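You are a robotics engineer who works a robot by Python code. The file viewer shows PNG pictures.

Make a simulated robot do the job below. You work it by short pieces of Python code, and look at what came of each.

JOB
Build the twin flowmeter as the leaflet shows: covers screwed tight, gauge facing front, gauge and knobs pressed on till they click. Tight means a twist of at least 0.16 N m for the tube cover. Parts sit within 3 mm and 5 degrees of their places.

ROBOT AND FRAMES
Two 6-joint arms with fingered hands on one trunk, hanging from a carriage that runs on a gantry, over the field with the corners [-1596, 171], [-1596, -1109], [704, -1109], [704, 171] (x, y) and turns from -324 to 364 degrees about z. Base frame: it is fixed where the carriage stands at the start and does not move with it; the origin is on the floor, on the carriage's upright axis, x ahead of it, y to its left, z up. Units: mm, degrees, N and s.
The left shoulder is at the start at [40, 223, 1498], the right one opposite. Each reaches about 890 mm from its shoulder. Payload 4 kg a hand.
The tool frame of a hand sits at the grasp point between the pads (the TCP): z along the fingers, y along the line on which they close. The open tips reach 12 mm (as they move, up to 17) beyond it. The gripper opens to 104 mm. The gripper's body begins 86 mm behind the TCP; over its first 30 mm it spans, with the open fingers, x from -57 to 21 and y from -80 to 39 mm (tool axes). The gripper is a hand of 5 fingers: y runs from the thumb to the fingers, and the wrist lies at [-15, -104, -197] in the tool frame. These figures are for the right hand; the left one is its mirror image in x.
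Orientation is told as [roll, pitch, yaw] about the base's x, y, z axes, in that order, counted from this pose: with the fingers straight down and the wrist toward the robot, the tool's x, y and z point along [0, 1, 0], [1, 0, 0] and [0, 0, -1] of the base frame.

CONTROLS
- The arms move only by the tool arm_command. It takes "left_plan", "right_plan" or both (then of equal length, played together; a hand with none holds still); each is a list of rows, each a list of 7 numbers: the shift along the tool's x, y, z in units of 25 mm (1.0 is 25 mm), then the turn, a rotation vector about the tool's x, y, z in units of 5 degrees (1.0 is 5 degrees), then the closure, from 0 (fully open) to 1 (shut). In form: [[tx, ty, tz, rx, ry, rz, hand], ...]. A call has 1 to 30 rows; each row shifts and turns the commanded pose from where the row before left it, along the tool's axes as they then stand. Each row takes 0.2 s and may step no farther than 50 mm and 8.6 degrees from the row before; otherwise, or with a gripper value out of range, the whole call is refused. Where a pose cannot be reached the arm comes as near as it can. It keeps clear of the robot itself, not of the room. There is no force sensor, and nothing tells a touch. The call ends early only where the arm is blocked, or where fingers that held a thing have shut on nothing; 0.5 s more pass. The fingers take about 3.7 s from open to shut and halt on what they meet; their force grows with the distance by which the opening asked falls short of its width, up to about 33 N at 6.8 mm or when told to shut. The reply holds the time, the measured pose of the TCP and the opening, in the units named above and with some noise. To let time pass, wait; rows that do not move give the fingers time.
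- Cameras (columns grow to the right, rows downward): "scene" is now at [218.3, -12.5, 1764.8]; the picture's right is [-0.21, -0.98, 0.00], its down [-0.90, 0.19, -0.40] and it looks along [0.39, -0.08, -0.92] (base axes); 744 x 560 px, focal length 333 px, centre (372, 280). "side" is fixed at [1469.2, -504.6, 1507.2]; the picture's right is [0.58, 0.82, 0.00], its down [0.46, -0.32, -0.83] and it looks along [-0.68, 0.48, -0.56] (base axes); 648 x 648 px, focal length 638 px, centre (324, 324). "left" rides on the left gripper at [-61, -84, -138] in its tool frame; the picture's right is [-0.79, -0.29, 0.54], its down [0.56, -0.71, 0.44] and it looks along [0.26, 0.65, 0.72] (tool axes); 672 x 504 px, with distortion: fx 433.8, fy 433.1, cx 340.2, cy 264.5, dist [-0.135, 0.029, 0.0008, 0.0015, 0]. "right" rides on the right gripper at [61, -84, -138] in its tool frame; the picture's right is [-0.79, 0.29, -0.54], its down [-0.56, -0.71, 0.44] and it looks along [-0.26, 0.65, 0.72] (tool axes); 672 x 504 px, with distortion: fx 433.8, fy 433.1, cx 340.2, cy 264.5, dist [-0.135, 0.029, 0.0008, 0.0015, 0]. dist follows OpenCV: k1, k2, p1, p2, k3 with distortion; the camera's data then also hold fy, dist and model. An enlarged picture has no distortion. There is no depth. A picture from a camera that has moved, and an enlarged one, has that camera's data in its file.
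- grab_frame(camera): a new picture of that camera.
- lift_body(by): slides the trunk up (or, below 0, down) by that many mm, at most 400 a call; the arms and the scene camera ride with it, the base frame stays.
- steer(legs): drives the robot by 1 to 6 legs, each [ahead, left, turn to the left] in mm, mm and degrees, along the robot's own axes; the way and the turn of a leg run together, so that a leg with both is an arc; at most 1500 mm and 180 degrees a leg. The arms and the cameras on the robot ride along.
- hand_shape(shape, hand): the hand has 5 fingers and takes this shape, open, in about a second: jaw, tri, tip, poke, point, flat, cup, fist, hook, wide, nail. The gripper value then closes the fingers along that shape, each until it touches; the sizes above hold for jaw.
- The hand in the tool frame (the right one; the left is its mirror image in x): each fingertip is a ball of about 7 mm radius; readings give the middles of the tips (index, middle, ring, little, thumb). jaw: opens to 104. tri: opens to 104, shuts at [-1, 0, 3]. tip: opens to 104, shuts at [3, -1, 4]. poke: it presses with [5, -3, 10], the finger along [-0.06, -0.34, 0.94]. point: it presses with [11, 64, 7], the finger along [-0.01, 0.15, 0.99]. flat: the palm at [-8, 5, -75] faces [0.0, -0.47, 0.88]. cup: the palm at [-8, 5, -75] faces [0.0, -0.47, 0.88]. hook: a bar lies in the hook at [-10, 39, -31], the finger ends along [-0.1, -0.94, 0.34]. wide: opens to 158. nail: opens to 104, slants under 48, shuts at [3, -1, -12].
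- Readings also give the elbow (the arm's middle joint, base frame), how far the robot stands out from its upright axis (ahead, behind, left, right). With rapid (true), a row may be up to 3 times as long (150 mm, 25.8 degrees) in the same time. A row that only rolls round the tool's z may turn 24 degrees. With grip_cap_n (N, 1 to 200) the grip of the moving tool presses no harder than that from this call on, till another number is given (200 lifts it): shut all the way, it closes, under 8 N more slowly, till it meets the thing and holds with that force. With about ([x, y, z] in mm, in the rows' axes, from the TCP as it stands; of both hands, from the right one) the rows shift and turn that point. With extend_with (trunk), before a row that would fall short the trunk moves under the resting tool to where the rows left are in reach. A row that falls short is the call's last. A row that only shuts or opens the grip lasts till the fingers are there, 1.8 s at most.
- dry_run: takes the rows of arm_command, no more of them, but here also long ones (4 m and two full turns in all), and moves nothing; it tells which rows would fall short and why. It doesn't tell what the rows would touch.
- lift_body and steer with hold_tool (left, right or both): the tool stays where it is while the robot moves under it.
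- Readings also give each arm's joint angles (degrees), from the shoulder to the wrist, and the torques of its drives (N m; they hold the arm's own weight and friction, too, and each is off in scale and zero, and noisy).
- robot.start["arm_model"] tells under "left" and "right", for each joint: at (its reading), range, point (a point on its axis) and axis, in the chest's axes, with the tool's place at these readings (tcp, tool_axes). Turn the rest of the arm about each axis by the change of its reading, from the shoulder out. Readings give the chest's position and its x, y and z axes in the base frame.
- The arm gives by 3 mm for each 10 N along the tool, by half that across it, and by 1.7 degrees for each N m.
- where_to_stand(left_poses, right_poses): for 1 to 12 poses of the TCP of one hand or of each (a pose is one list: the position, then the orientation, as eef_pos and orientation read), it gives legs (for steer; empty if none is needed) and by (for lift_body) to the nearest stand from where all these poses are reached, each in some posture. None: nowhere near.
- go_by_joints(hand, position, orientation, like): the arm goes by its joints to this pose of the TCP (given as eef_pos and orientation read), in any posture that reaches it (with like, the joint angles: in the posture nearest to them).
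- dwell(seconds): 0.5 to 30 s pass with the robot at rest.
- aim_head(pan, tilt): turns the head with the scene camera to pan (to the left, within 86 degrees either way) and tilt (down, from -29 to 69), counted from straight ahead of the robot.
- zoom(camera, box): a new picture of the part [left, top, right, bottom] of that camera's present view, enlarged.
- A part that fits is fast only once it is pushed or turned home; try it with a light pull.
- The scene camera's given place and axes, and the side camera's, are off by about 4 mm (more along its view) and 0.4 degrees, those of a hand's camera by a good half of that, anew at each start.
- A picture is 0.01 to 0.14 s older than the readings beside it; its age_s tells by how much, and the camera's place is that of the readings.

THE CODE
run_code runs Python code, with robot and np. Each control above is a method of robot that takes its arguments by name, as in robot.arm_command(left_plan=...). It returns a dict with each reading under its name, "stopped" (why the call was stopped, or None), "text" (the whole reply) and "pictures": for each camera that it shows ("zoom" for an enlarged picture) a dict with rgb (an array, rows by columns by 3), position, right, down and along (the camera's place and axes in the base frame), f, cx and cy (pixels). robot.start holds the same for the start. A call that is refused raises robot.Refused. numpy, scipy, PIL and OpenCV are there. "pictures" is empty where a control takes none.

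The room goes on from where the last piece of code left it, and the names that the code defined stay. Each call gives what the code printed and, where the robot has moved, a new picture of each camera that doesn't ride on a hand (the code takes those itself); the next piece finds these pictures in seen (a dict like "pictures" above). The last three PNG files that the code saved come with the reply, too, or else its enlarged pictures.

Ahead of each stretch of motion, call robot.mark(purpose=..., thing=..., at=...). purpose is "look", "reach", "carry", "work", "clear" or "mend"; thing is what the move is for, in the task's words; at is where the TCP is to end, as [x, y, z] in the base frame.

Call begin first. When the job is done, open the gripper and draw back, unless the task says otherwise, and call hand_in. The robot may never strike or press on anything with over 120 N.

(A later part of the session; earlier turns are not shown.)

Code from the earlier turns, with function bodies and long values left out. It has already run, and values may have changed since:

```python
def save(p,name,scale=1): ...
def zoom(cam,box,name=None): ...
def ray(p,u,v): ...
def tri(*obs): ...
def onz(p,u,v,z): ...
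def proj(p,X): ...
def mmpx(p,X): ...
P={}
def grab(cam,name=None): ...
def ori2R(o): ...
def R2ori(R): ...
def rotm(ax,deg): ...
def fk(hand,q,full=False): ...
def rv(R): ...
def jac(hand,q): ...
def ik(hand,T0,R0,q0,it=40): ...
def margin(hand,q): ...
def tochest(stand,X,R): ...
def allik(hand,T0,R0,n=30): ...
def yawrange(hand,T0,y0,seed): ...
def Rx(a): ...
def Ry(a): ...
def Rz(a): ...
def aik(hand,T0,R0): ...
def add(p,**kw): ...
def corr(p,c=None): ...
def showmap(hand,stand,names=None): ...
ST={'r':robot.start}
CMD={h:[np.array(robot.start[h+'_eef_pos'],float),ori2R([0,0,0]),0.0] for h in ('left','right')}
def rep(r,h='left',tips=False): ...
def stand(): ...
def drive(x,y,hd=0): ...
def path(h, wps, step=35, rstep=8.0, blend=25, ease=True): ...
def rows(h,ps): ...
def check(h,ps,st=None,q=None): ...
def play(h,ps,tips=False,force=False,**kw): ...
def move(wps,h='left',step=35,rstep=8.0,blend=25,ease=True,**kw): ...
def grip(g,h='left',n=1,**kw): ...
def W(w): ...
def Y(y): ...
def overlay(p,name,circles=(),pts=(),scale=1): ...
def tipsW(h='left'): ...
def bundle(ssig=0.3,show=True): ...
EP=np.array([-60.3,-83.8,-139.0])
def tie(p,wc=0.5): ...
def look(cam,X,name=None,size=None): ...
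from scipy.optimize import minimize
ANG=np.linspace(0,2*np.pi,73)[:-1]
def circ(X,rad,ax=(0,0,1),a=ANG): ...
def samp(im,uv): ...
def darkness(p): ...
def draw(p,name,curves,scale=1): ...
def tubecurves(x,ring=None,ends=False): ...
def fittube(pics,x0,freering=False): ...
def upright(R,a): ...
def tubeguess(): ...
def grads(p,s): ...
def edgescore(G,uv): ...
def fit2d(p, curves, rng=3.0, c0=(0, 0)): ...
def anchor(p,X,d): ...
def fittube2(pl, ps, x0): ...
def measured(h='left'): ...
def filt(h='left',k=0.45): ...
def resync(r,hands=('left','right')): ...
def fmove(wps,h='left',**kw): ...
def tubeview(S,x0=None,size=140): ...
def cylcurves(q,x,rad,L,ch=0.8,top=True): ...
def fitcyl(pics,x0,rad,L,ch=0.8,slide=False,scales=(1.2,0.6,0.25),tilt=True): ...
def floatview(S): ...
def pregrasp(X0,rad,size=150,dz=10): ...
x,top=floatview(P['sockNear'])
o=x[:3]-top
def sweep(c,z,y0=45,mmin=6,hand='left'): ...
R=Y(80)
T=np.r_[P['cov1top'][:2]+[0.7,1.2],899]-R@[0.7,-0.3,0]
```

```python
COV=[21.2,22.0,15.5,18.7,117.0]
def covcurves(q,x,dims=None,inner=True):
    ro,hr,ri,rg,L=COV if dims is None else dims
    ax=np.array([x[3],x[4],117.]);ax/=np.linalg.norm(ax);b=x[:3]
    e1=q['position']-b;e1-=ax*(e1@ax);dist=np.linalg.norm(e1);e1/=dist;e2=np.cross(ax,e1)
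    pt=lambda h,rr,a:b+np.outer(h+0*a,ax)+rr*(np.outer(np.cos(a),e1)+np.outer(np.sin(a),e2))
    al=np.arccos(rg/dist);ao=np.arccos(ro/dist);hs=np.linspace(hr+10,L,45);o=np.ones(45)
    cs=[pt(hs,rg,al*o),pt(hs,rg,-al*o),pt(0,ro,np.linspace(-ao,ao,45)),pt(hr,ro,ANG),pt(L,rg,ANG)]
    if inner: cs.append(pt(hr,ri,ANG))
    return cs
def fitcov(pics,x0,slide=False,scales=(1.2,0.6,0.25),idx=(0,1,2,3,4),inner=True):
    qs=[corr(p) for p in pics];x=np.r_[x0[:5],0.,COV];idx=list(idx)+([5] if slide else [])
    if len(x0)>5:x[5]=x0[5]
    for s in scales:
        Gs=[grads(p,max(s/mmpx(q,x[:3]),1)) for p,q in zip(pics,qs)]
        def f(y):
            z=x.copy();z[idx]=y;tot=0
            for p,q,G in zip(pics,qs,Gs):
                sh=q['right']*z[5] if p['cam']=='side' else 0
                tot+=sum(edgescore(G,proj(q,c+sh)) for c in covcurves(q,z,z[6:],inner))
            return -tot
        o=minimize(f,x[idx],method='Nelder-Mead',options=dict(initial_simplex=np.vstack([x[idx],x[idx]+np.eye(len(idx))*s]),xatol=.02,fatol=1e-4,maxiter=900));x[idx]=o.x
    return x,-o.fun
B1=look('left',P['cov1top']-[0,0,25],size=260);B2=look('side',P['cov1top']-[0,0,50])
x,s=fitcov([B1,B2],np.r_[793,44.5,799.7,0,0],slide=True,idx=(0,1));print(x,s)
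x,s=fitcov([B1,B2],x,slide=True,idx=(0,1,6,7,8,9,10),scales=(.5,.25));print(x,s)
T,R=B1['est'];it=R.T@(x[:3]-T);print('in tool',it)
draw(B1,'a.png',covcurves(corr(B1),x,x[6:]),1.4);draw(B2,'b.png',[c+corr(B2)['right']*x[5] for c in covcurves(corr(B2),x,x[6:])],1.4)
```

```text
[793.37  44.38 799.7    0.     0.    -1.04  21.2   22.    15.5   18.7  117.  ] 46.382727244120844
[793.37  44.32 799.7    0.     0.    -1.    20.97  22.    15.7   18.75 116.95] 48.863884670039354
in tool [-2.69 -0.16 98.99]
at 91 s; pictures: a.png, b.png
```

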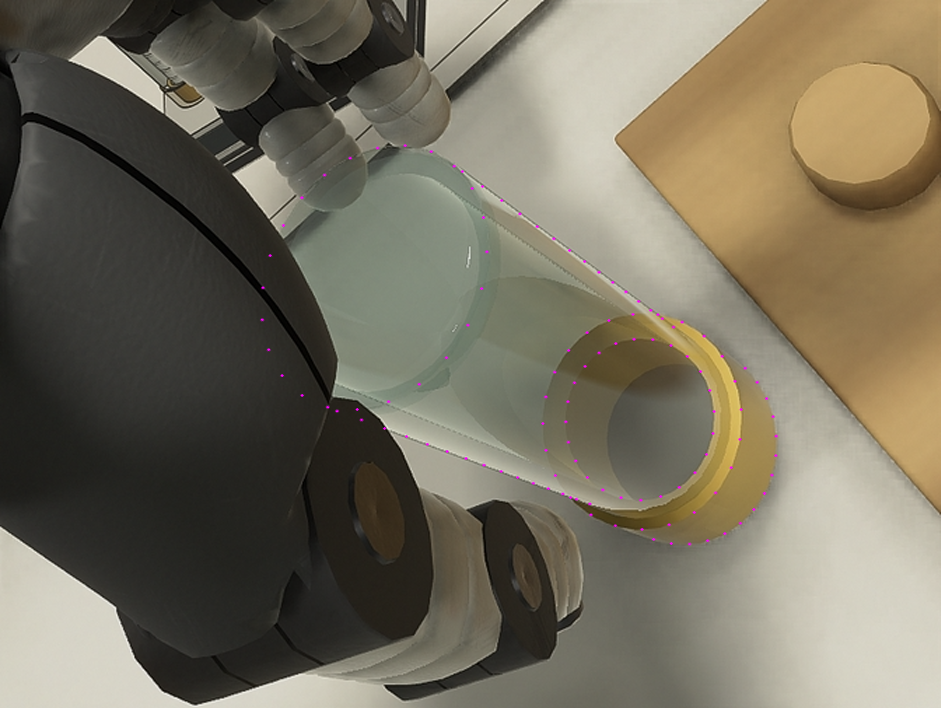

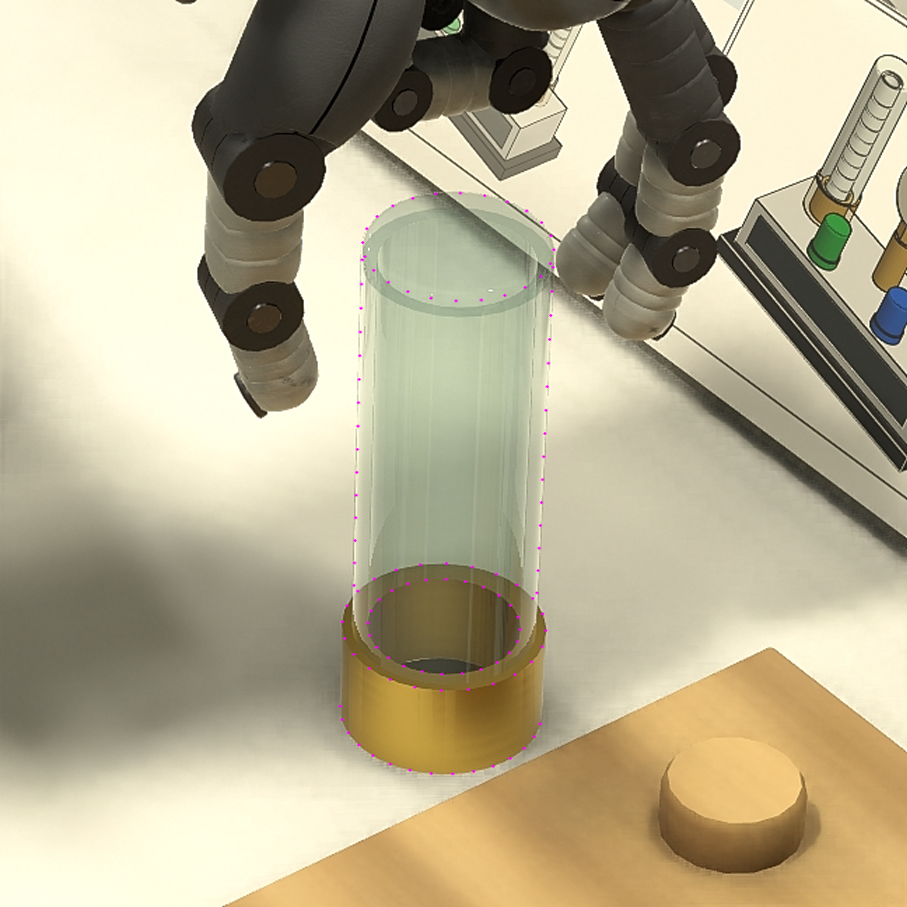

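```python
COV=[21.0,22.0,15.7,18.75,117.0]
T,R,g=CMD['left'];T=T+R@[-3.0,0.1,0]
r=play('left',[(T,R,W(52)),(T,R,1.0)],tips=True,grip_cap_n=14)
assert 25<r['left_gripper_width']<40
robot.mark(purpose='carry',thing='tube cover',at=[599,-36,952])
r=fmove([(T+[0,0,50],None,None),([793,22,1080],None,None)],step=22,tips=True)
C2=look('side',CMD['left'][0]-[0,0,45],size=120);C3=look('left',CMD['left'][0]-[0,0,15],size=240)
T,R=C3['est'];x,s=fitcov([C3,C2],np.r_[T+R@[0.3,-0.5,99],0,0],slide=True,scales=(2,1,.5,.25));print(x,s)
HB=R.T@(x[:3]-T);HA=R.T@np.array([x[3],x[4],117]);print('bottom in tool',HB,HA)
draw(C3,'a.png',covcurves(corr(C3),x),1.4);draw(C2,'b.png',[c+corr(C2)['right']*x[5] for c in covcurves(corr(C2),x)],1.4)
```

```text
t 92.9 stop None | pos [793.3, 43.8, 898.5] ori [0.2, 0.0, 79.6] w 31.7 | meas-cmd [-2.46 -1.17 -0.28] | q [10.4, -0.6, 0.0, 65.1, -39.1, -72.9, 91.0] tq [11.58, 0.94, -0.75, 5.54, -1.37, -0.14, 0.05]
  tips [[-6.9, 22.0, 2.7], [9.7, 22.2, 4.7], [25.8, -7.0, -61.8], [41.9, -9.6, -66.7], [0.5, -24.0, 2.2]] base [326.7, -321.8, -0.5] chest [326.8, -319.2, 1497.4] elbow [460.6, -100.2, 1166.4]
t 95.4 stop None | pos [793.7, 21.5, 1079.7] ori [0.1, 0.0, 79.9] w 30.9 | meas-cmd [ 0.7 -0.5 -0.3] | q [12.5, -5.0, 0.0, 96.5, -42.1, -99.1, 70.4] tq [12.13, 0.29, -0.63, 6.06, -1.53, 0.18, 0.05]
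  tips [[-7.1, 22.0, 4.0], [9.7, 22.2, 4.7], [26.8, -4.5, -66.1], [43.2, -7.1, -70.4], [-0.1, -23.8, 3.0]] base [326.7, -321.8, -0.5] chest [326.7, -319.2, 1497.4] elbow [472.6, -129.3, 1170.4]
[794.    21.47 980.14  -2.95   2.21  -0.93  21.    22.    15.7   18.75 117.  ] 52.15893904085894
bottom in tool [-0.51 -0.13 99.61] [   3.47    1.67 -116.99]
at 95 s; pictures: scene, side, a.png, b.png
```

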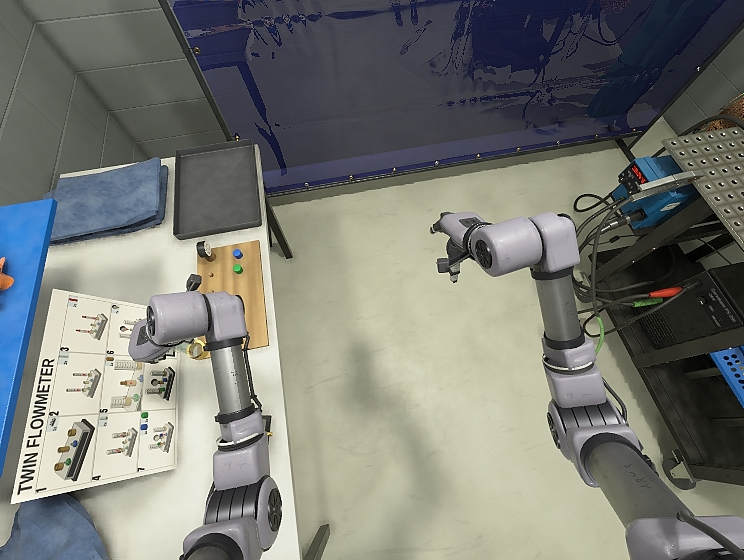

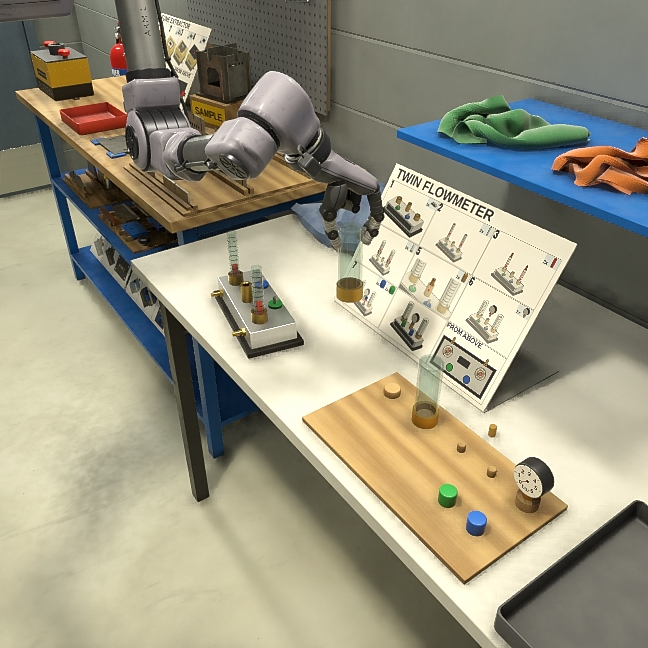

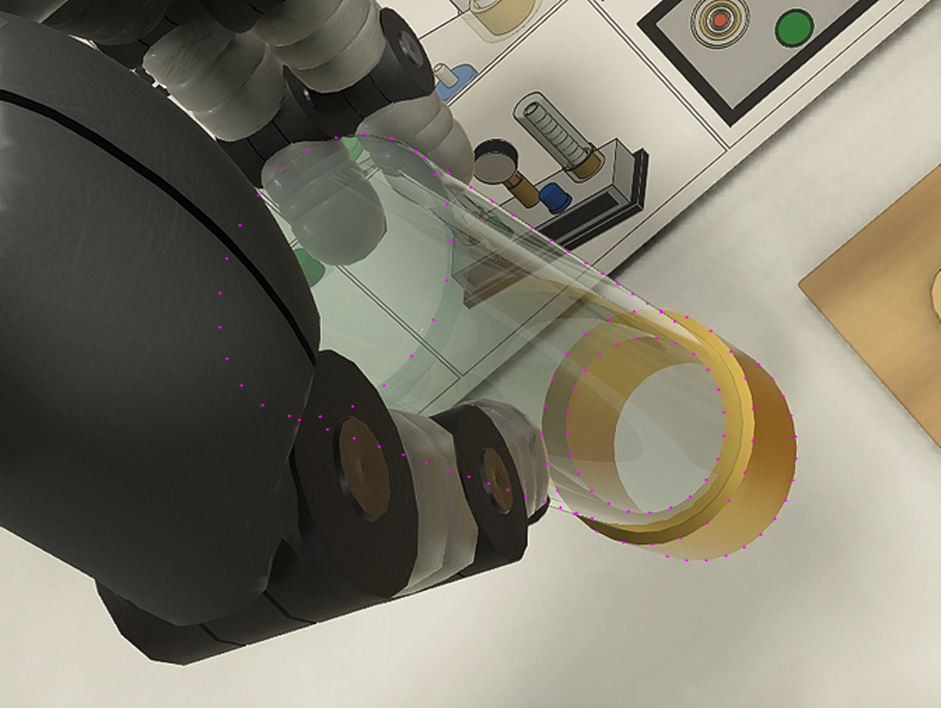

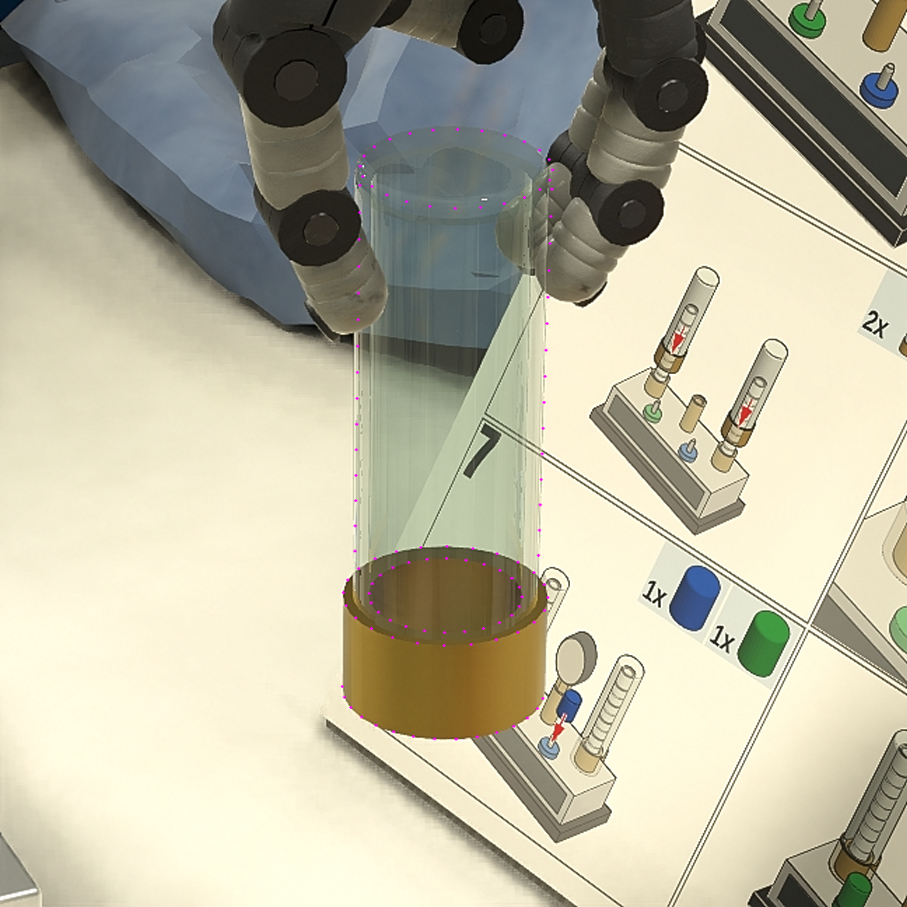

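```python
r=drive(stand()[0]-192,stand()[1]-57)
def bodycurves(which=('sockFar','sockNear','sockMid','discG','discB')):
    rad={'sockFar':15,'sockNear':15,'sockMid':11,'discG':14,'discB':14}
    return [circ(P[k],rad[k]) for k in which]
def bodyedges():
    c=[P[k] for k in ('cFR','cFL','cNL','cNR','cFR')];return [np.linspace(c[i],c[i+1],60) for i in range(4)]
E1=look('side',P['sockFar']+[0,0,110],size=150);E2=look('left',P['sockFar']+[0,0,60],size=200)
T,R=E2['est'];x,s=fitcov([E2,E1],np.r_[T+R@HB,(R@HA)[:2]],slide=True);print(x[:6],s)
for p,n in ((E1,'a.png'),(E2,'b.png')): draw(p,n,covcurves(corr(p),x)+bodycurves()+bodyedges(),1.4)
```

```text
t 97.2 stop None | pos [597.9, -38.1, 1079.9] ori [0.1, -0.1, 79.9] w 30.8 | meas-cmd [-0.56 -0.23  0.12] | q [12.5, -5.0, 0.0, 96.4, -42.1, -99.1, 70.4] tq [12.28, 0.15, -0.63, 5.97, -1.57, 0.27, 0.07]
  tips [[-7.1, 22.0, 4.0], [9.7, 22.2, 4.7], [26.8, -4.5, -66.1], [43.2, -7.1, -70.4], [-0.1, -23.8, 3.0]] base [133.0, -380.7, -0.6] chest [130.7, -379.1, 1498.8] elbow [276.5, -187.7, 1169.5]
[598.88 -38.04 980.29  -3.4    1.75  -1.28] 53.216951137364674
at 97 s; pictures: scene, side, a.png, b.png
```

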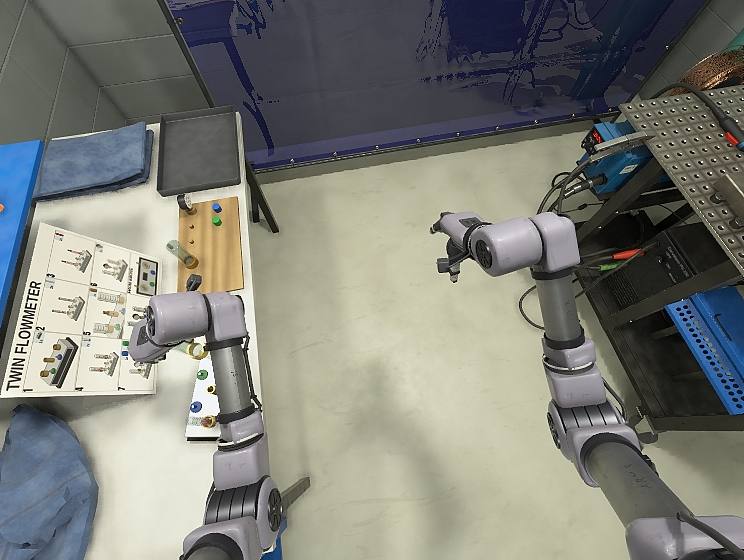

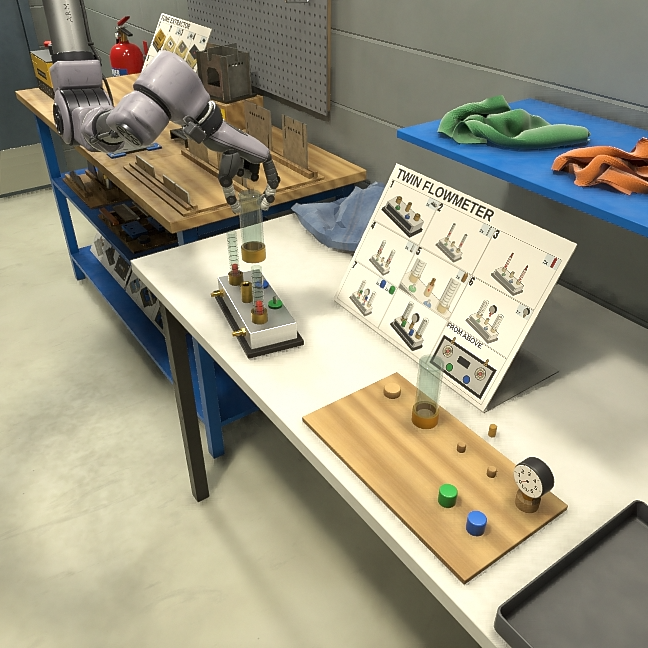

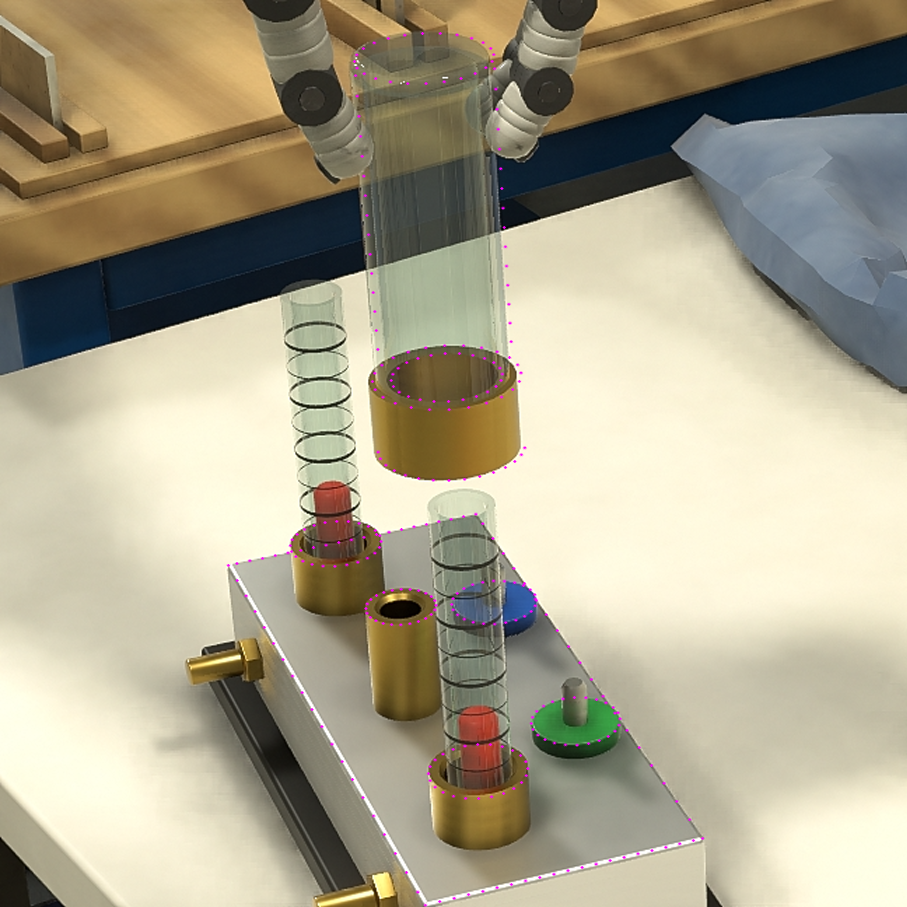

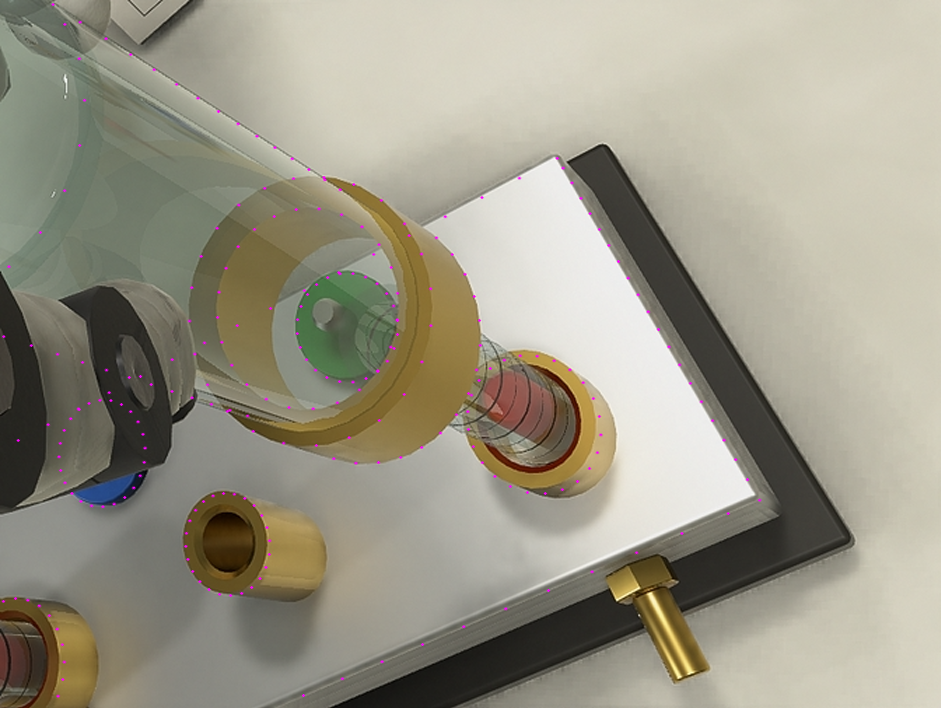

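```python
T,R=E2['est'];HB=(HB+R.T@(x[:3]-T))/2;HA=(HA+R.T@np.array([x[3],x[4],117]))/2
S=P['sockFar'];B=S+[0.4,1.3,0]
R1=upright(Y(80),HA);R2=upright(Y(100),HA)
r=fmove([(np.r_[B[:2],968]-R1@HB,R1,None),(B+[0,0,7]-R2@HB,R2,None)],step=12,blend=3,tips=True)
def covview(S,which,x0=None,size=230,inner=False):
    E1=look('side',S+[0,0,40]);E2=look('left',S+[0,0,35],size=size)
    print('side shift',fit2d(E1,bodyedges(),1.5),'anchor',anchor(E2,S,fit2d(E2,bodycurves(which)+bodyedges(),4)))
    T,R=E2['est'];T=E2['position']-R@EP
    x,s=fitcov([E2,E1],np.r_[T+R@HB,(R@HA)[:2]] if x0 is None else x0,inner=inner);print('cover',x[:5],s,'off',x[:3]-S)
    for p,n in ((E1,'a.png'),(E2,'b.png')): draw(p,n,covcurves(corr(p),x)+bodycurves()+bodyedges(),1.4)
    return x,E1,E2
x,E1,E2=covview(S,('sockMid',))
```

```text
t 99.8 stop None | pos [602.7, -35.8, 974.1] ori [1.7, -0.6, 99.9] w 30.8 | meas-cmd [ 1.16  0.25 -0.81] | q [17.1, -4.0, 0.0, 69.9, -40.5, -96.1, 100.1] tq [13.35, -0.54, -0.59, 6.09, -1.65, -0.31, 0.02]
  tips [[-7.1, 22.0, 4.0], [9.7, 22.2, 4.7], [26.8, -4.5, -66.1], [43.2, -7.1, -70.4], [-0.1, -23.8, 3.0]] base [131.1, -377.9, -0.2] chest [130.2, -379.2, 1498.8] elbow [301.5, -180.7, 1181.2]
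side shift [-0.75 -1.65] anchor [-0.17 -0.82  0.  ]
cover [599.69 -35.96 874.49   0.39  -0.63] 38.293379226076844 off [1.14 0.67 6.13]
at 100 s; pictures: scene, side, a.png, b.png
```

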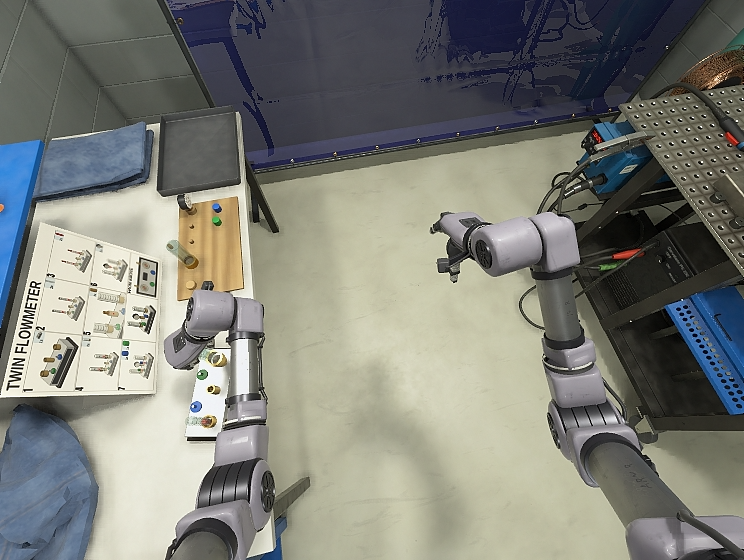

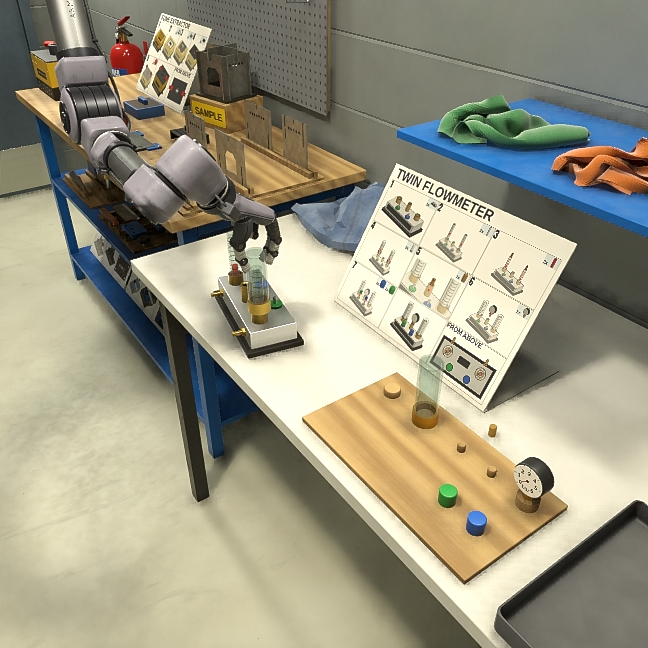

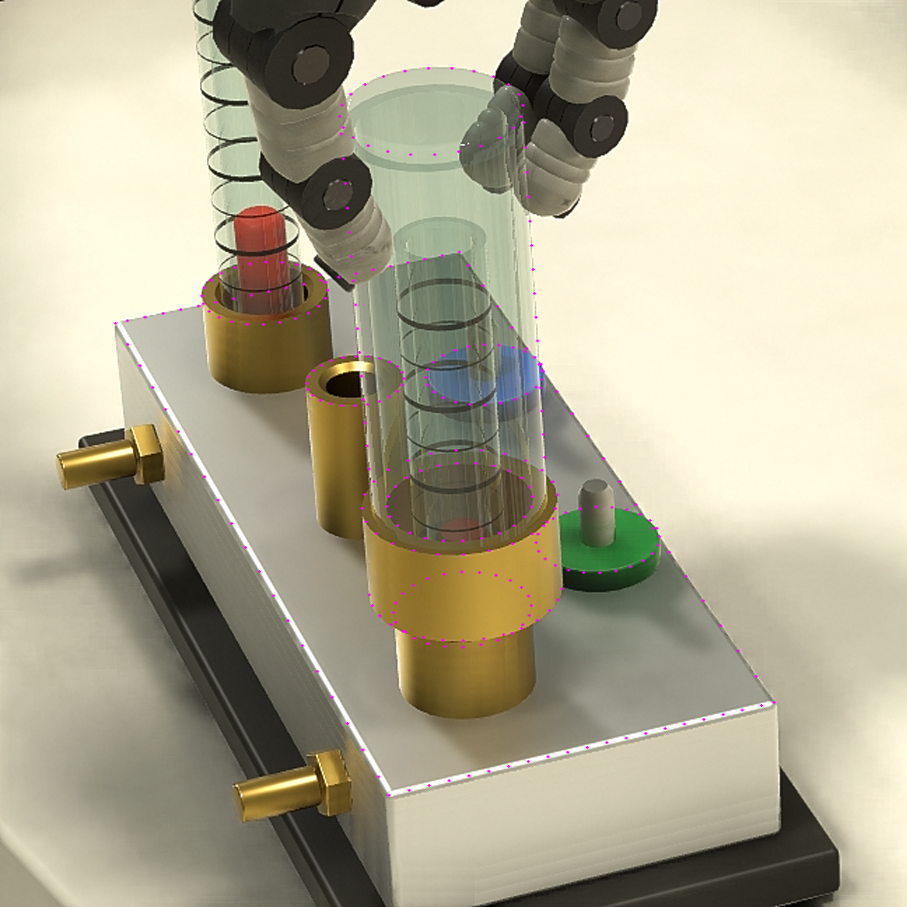

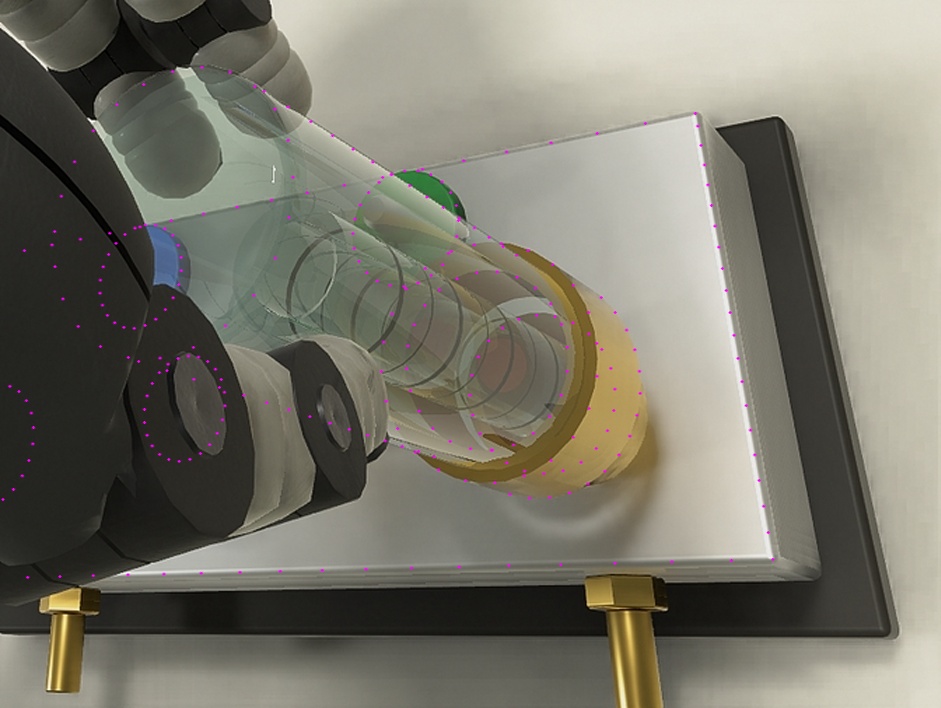

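```python
T=CMD['left'][0]+[-0.9,-0.4,0]
r=move([(T-[0,0,2],None,None),(T-[0,0,22],None,None)],step=4,blend=1,tips=True)
x,E1,E2=covview(S,())
```

```text
t 101.5 stop None | pos [601.4, -35.5, 954.9] ori [1.8, -0.7, 99.7] w 30.8 | meas-cmd [-0.    0.97  2.57] | q [17.1, -3.9, 0.0, 66.4, -40.2, -93.4, 102.3] tq [12.44, 0.13, -0.69, 4.66, -0.89, 0.16, 0.09]
  tips [[-7.1, 22.0, 4.0], [9.7, 22.2, 4.7], [26.8, -4.5, -66.1], [43.2, -7.1, -70.4], [-0.1, -23.8, 3.0]] base [131.1, -377.9, -0.2] chest [130.2, -379.1, 1498.9] elbow [303.3, -180.6, 1179.4]
side shift [-0.77 -1.62] anchor [0.49 2.41 0.  ]
cover [598.62 -32.58 855.43   2.88  -2.79] 30.9761836241947 off [  0.07   4.06 -12.93]
at 101 s; pictures: scene, side, a.png, b.png
```

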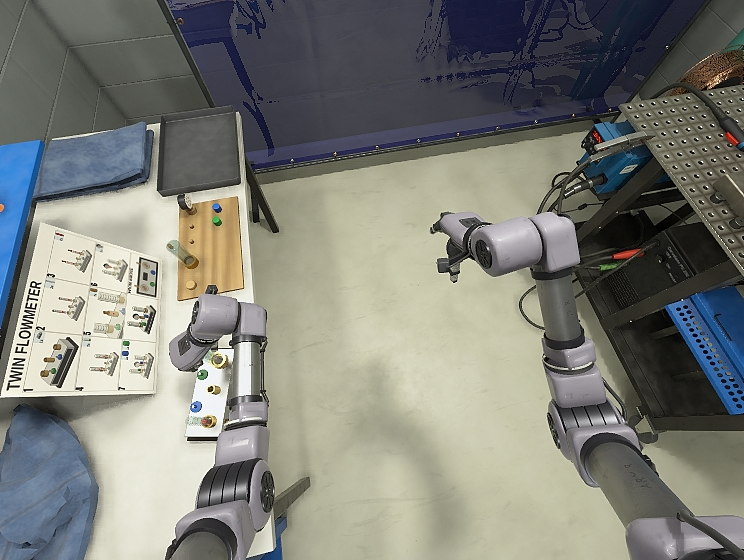

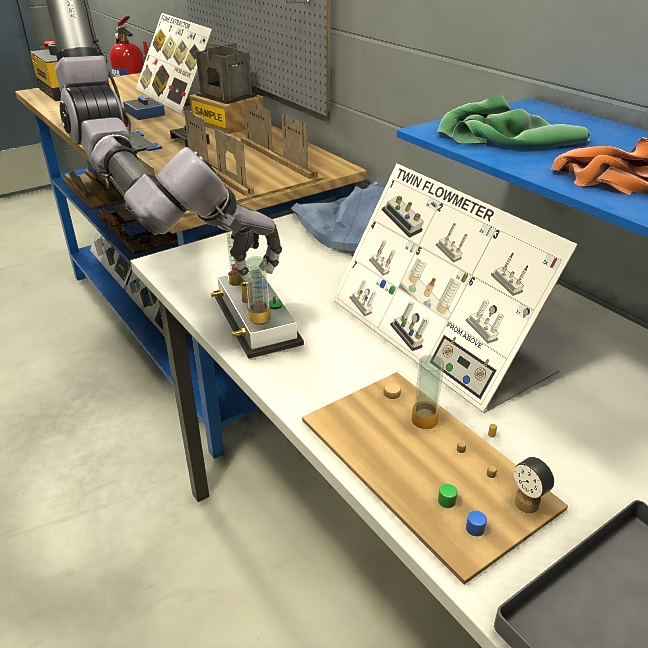

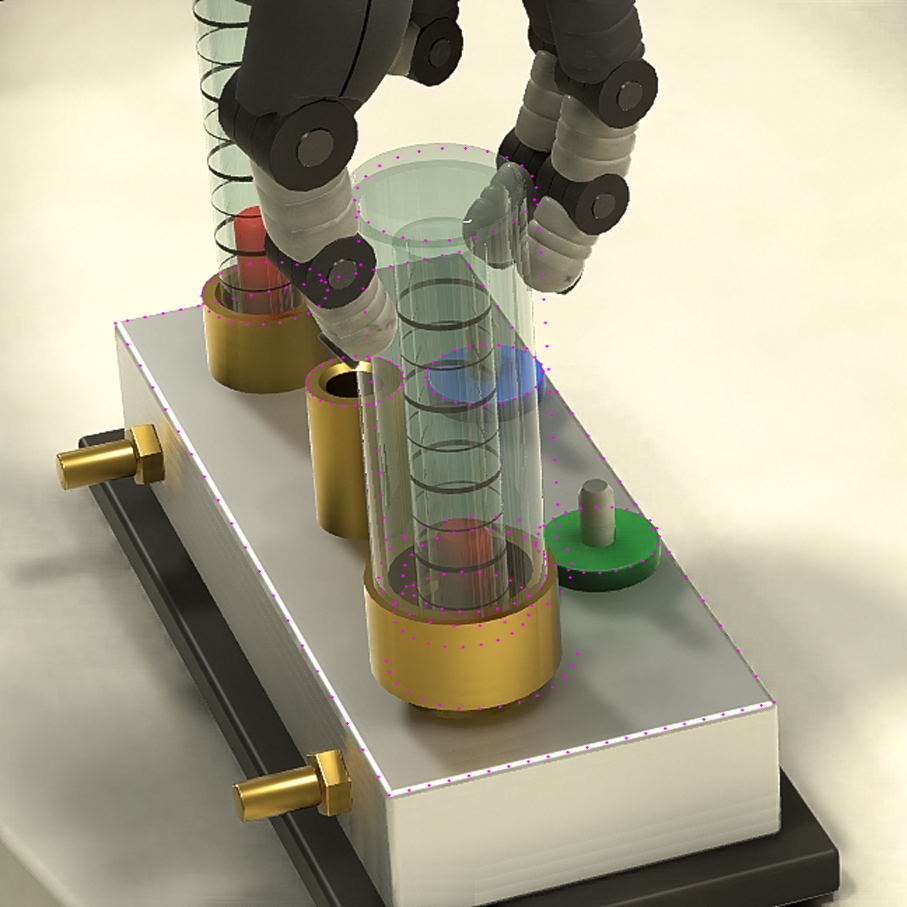

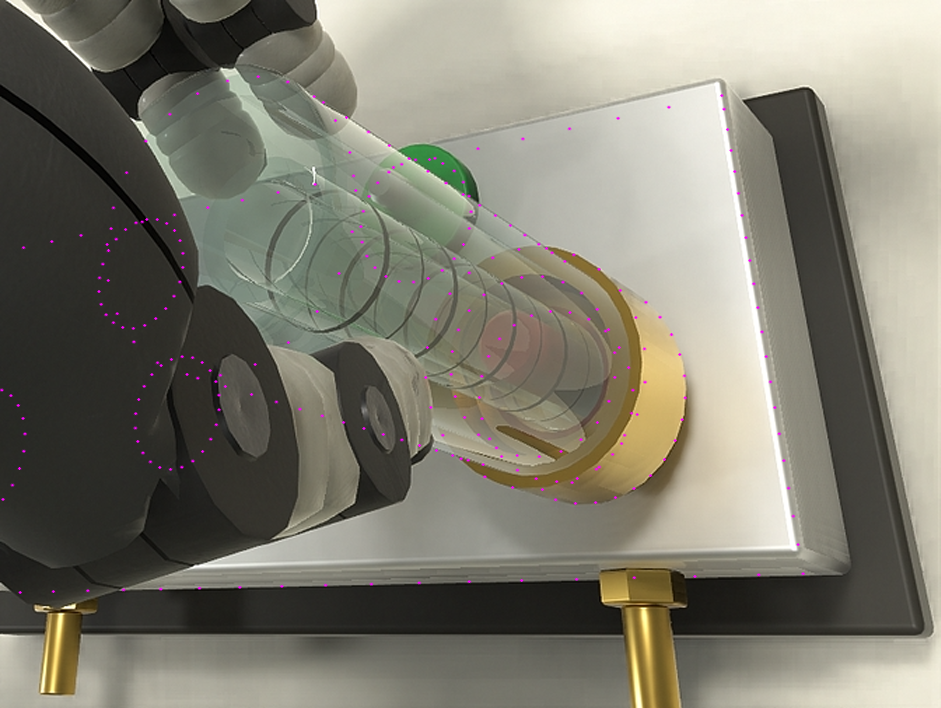

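```python
def covview(S,which=(),x0=None,size=230,inner=False,rng=1.6):
    E1=look('side',S+[0,0,40]);E2=look('left',S+[0,0,35],size=size);p0=E2['position'].copy()
    E2['position']=E2['position']-[0.4,1.2,0]
    anchor(E2,S,fit2d(E2,bodycurves(which)+bodyedges(),rng))
    print('side shift',fit2d(E1,bodyedges(),1.5),'anchor',E2['position']-p0)
    T,R=E2['est'];T=E2['position']-R@EP
    x,s=fitcov([E2,E1],np.r_[T+R@HB,(R@HA)[:2]] if x0 is None else x0,inner=inner);print('cover',x[:5],s,'off',x[:3]-S,'in tool',R.T@(x[:3]-T),R.T@[x[3],x[4],117])
    for p,n in ((E1,'a.png'),(E2,'b.png')): draw(p,n,covcurves(corr(p),x)+bodycurves()+bodyedges(),1.4)
    return x,E1,E2
x,E1,E2=covview(S)
def turnpath(axis,deg,dz,stepdeg=8,h='left',g=None):
    T,R,g0=CMD[h];g=g0 if g is None else g;n=int(np.ceil(abs(deg)/stepdeg))+1
    w=np.ones(n);w[0]=w[-1]=.5;out=[]
    for t in np.cumsum(w)/w.sum():
        M=rotm([0,0,1],deg*t);a=np.r_[axis[:2],T[2]];out.append((a+M@(T-a)+[0,0,dz*t],M@R,g))
    return out
T,R,_=CMD['left'];AX=T+R@(HB+HA*96/117);print(AX)
ps=turnpath(AX,-208,-1.5);print(len(ps),check('left',ps));print(robot.dry_run(left_plan=rows('left',ps))['text'])
q=np.array(ST['r']['left_joint angles']);s_=stand()
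for T,R,g in ps:
    q=min(aik('left',*tochest(s_,T,R)),key=lambda a:np.abs(a-q).max());pts=fk('left',q,True)[2]+[s_[0],s_[1],s_[3]];print(R2ori(R)[2].round(),q.round(),pts[3].round(),pts[5].round())
```

```text
side shift [-0.77 -1.62] anchor [-0.07 -1.47  0.  ]
cover [598.43 -36.76 855.82  -0.22   0.88] 42.69185560435064 off [ -0.12  -0.12 -12.54] in tool [-0.29 -0.51 99.12] [   3.75    2.34 -116.92]
[598.81 -35.75 948.83]
27 ('ok', 11.7, 9.3, array([  27.,   19.,    0.,   59.,   52., -103., -114.]))
every row is in reach
left fingertips at the last pose, as now bent (base frame): [[583.0, -52.0, 947.0], [599.0, -58.0, 947.0], [622.0, -37.0, 1018.0], [638.0, -39.0, 1022.0], [604.0, -12.0, 948.0]]
96.0 [ 16.  -4.   0.  67. -41. -91.  99.] [ 294. -181. 1177.] [ 603. -142. 1149.]
88.0 [ 13.  -4.   0.  71. -42. -87.  92.] [ 278. -181. 1172.] [ 588. -142. 1149.]
80.0 [ 11.  -4.   0.  74. -42. -82.  85.] [ 263. -181. 1167.] [ 573. -139. 1149.]
72.0 [  8.  -4.   0.  78. -41. -78.  78.] [ 249. -178. 1163.] [ 558. -135. 1149.]
64.0 [  6.  -3.   0.  81. -39. -73.  71.] [ 236. -175. 1160.] [ 545. -128. 1149.]
56.0 [  4.  -2.   0.  84. -36. -69.  63.] [ 223. -169. 1158.] [ 532. -120. 1148.]
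48.0 [  2.  -1.   0.  86. -32. -66.  55.] [ 212. -163. 1156.] [ 521. -110. 1148.]
40.0 [  0.   0.   0.  89. -28. -62.  47.] [ 202. -154. 1155.] [ 511.  -99. 1148.]
32.0 [ -1.   2.  -0.  91. -22. -59.  38.] [ 194. -144. 1154.] [ 503.  -86. 1148.]
24.0 [ -2.   4.  -0.  93. -15. -57.  29.] [ 187. -132. 1155.] [ 496.  -72. 1148.]
16.0 [ -3.   6.  -0.  94.  -8. -56.  20.] [ 182. -119. 1156.] [ 492.  -58. 1148.]
8.0 [ -4.   9.  -0.  96.   0. -55.  11.] [ 179. -105. 1157.] [ 490.  -43. 1148.]
-0.0 [ -4.  11.  -0.  97.   8. -55.   2.] [ 178.  -89. 1160.] [ 490.  -28. 1148.]
-8.0 [ -4.  14.  -0.  97.  17. -55.  -8.] [ 180.  -74. 1164.] [ 492.  -13. 1148.]
-16.0 [ -3.  16.  -0.  97.  25. -57. -17.] [ 183.  -58. 1168.] [ 496.    2. 1148.]
-24.0 [ -2.  19.  -0.  96.  33. -58. -26.] [ 188.  -44. 1172.] [ 502.   16. 1148.]
-32.0 [ -1.  21.  -0.  95.  40. -61. -35.] [ 196.  -32. 1177.] [ 509.   29. 1148.]
-40.0 [  1.  23.   0.  93.  47. -64. -44.] [ 206.  -23. 1182.] [ 519.   40. 1148.]
-48.0 [  3.  24.   0.  90.  52. -68. -53.] [ 218.  -17. 1186.] [ 530.   50. 1148.]
-56.0 [  6.  25.   0.  87.  56. -72. -62.] [ 232.  -13. 1191.] [ 542.   59. 1148.]
-64.0 [  9.  25.   0.  84.  59. -77. -70.] [ 247.  -13. 1194.] [ 556.   66. 1147.]
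-72.0 [ 12.  24.   0.  80.  60. -82. -78.] [ 264.  -14. 1198.] [ 570.   71. 1147.]
-80.0 [ 15.  24.   0.  76.  60. -87. -86.] [ 282.  -18. 1202.] [ 585.   73. 1147.]
-88.0 [ 18.  23.   0.  71.  59. -93. -94.] [ 300.  -24. 1207.] [ 600.   74. 1147.]
-96.0 [  22.   21.    0.   67.   57.  -97. -102.] [ 318.  -31. 1213.] [ 615.   73. 1147.]
-104.0 [  25.   20.    0.   62.   54. -101. -110.] [ 336.  -39. 1219.] [ 630.   69. 1147.]
-108.0 [  27.   19.    0.   59.   52. -103. -114.] [ 345.  -44. 1223.] [ 637.   67. 1147.]
at 101 s; pictures: scene, side, a.png, b.png
```

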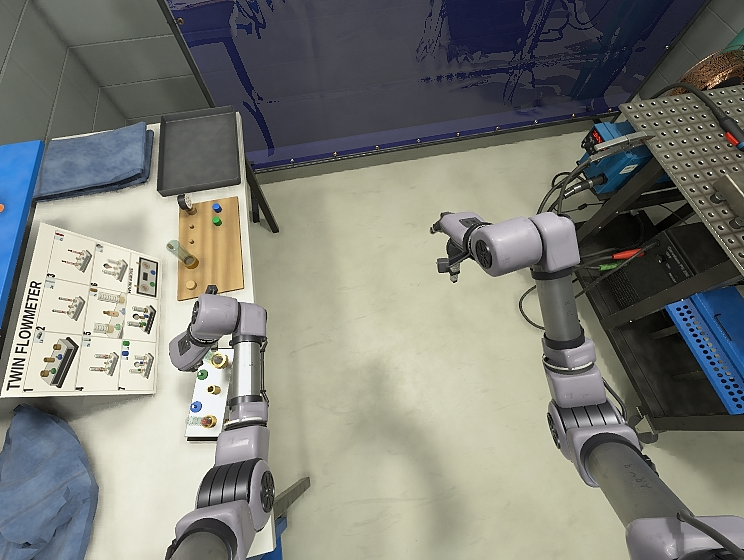

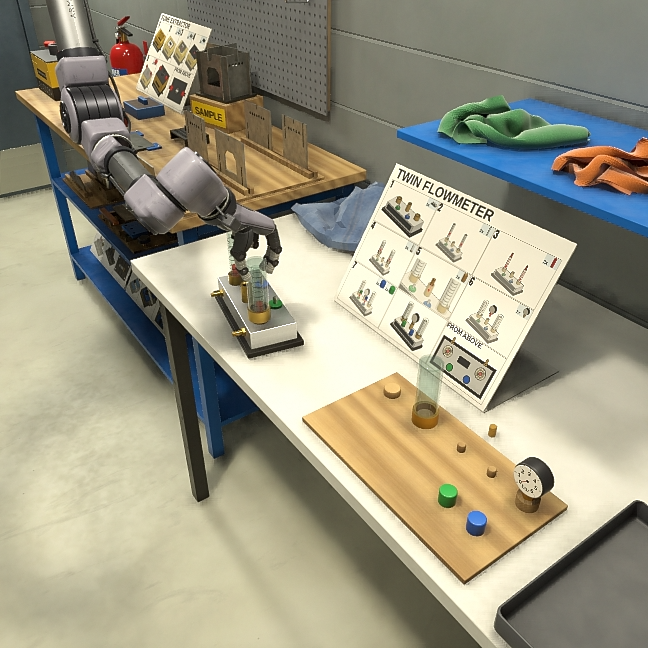

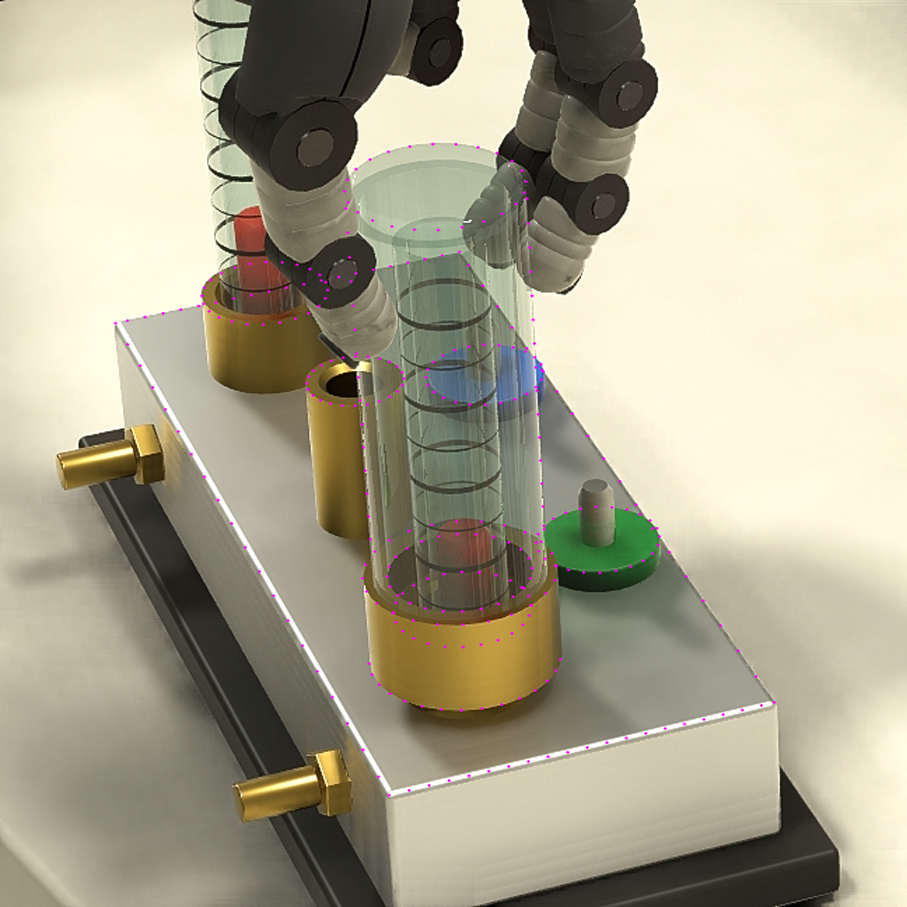

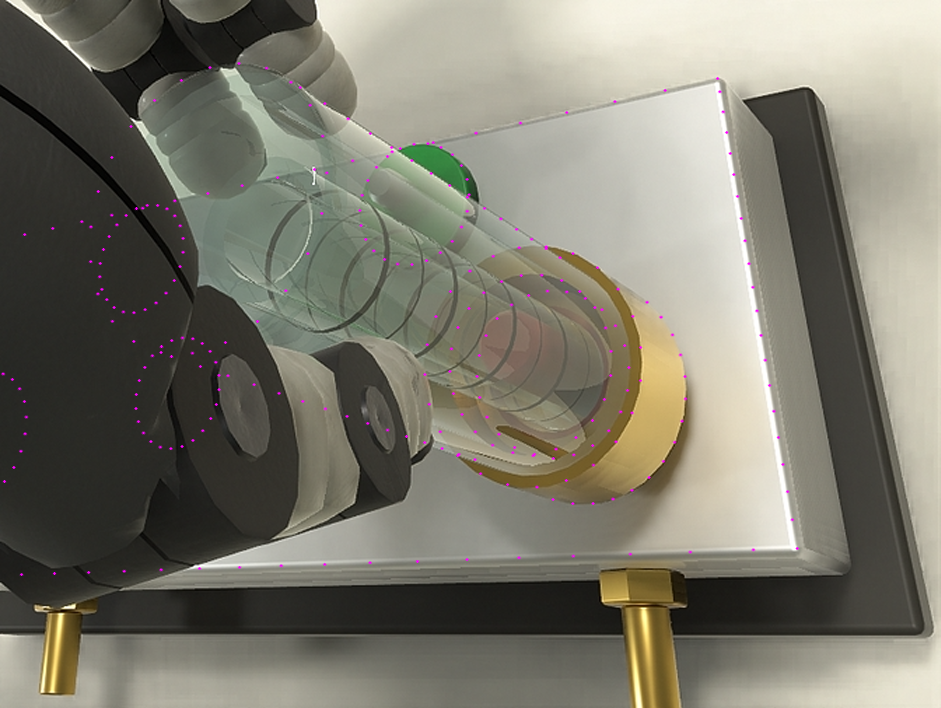

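```python
BK=['sockFar','sockNear','sockMid','stemG','stemB','discG','discB','cFR','cFL','cNR','cNL'];P0={k:P[k].copy() for k in BK}
def bodyxf(b,X): return (np.asarray(X)-P0['sockMid'])@rotm([0,0,1],b[2]).T+P0['sockMid']+[b[0],b[1],0]
EDG0=bodyedges();BP=np.zeros(3)
def fitbody(p,b0,scales=(1.0,.4)):
    q=corr(p);b=np.array(b0,float);cs=EDG0[:2]+EDG0[3:]+[circ(P0['discG'],14),circ(P0['sockMid'],11)]
    for s in scales:
        G=grads(p,max(s/mmpx(q,P0['sockMid']),1));f=lambda b:-sum(edgescore(G,proj(q,bodyxf(b,c))) for c in cs)
        b=minimize(f,b,method='Nelder-Mead',options=dict(initial_simplex=np.vstack([b,b+np.eye(3)*.5]),xatol=.01)).x
    return b
def sidecov(key,z0,name='a.png'):
    p=look('side',P0[key]+[0,0,40]);b=fitbody(p,BP)
    x,s=fitcov([p],np.r_[P[key][:2],z0,0,0],idx=(2,),inner=False,scales=(2,1,.5,.25))
    print('cover z',x[2].round(2),'body',b);draw(p,name,covcurves(corr(p),x)+bodyedges(),1.4);return x[2],p
z,p=sidecov('sockFar',855.8,'c.png')
robot.mark(purpose='work',thing='tube cover',at=[599,-36,950])
r=play('left',turnpath(AX,-104,-0.8),tips=True)
z,p=sidecov('sockFar',855)
E2=look('left',S+[0,0,35],'b.png',size=230)
```

```text
cover z 855.99 body [-0.92  0.26 -0.07]
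t 104.6 stop None | pos [597.6, -37.9, 954.9] ori [2.0, -1.1, -4.1] w 30.9 | meas-cmd [0.11 0.19 3.37] | q [-4.4, 12.8, 0.0, 97.7, 12.2, -55.1, -2.5] tq [4.92, 5.34, -0.53, 4.48, -0.84, -0.04, -0.07]
  tips [[-8.0, 22.0, 3.9], [9.7, 22.2, 4.7], [26.8, -4.5, -66.1], [43.2, -7.1, -70.4], [-1.1, -23.0, 3.0]] base [131.1, -377.9, -0.2] chest [130.5, -379.2, 1498.8] elbow [177.7, -80.3, 1162.8]
cover z 855.38 body [-0.9   0.21 -0.05]
at 105 s; pictures: scene, side, c.png, a.png, b.png
```

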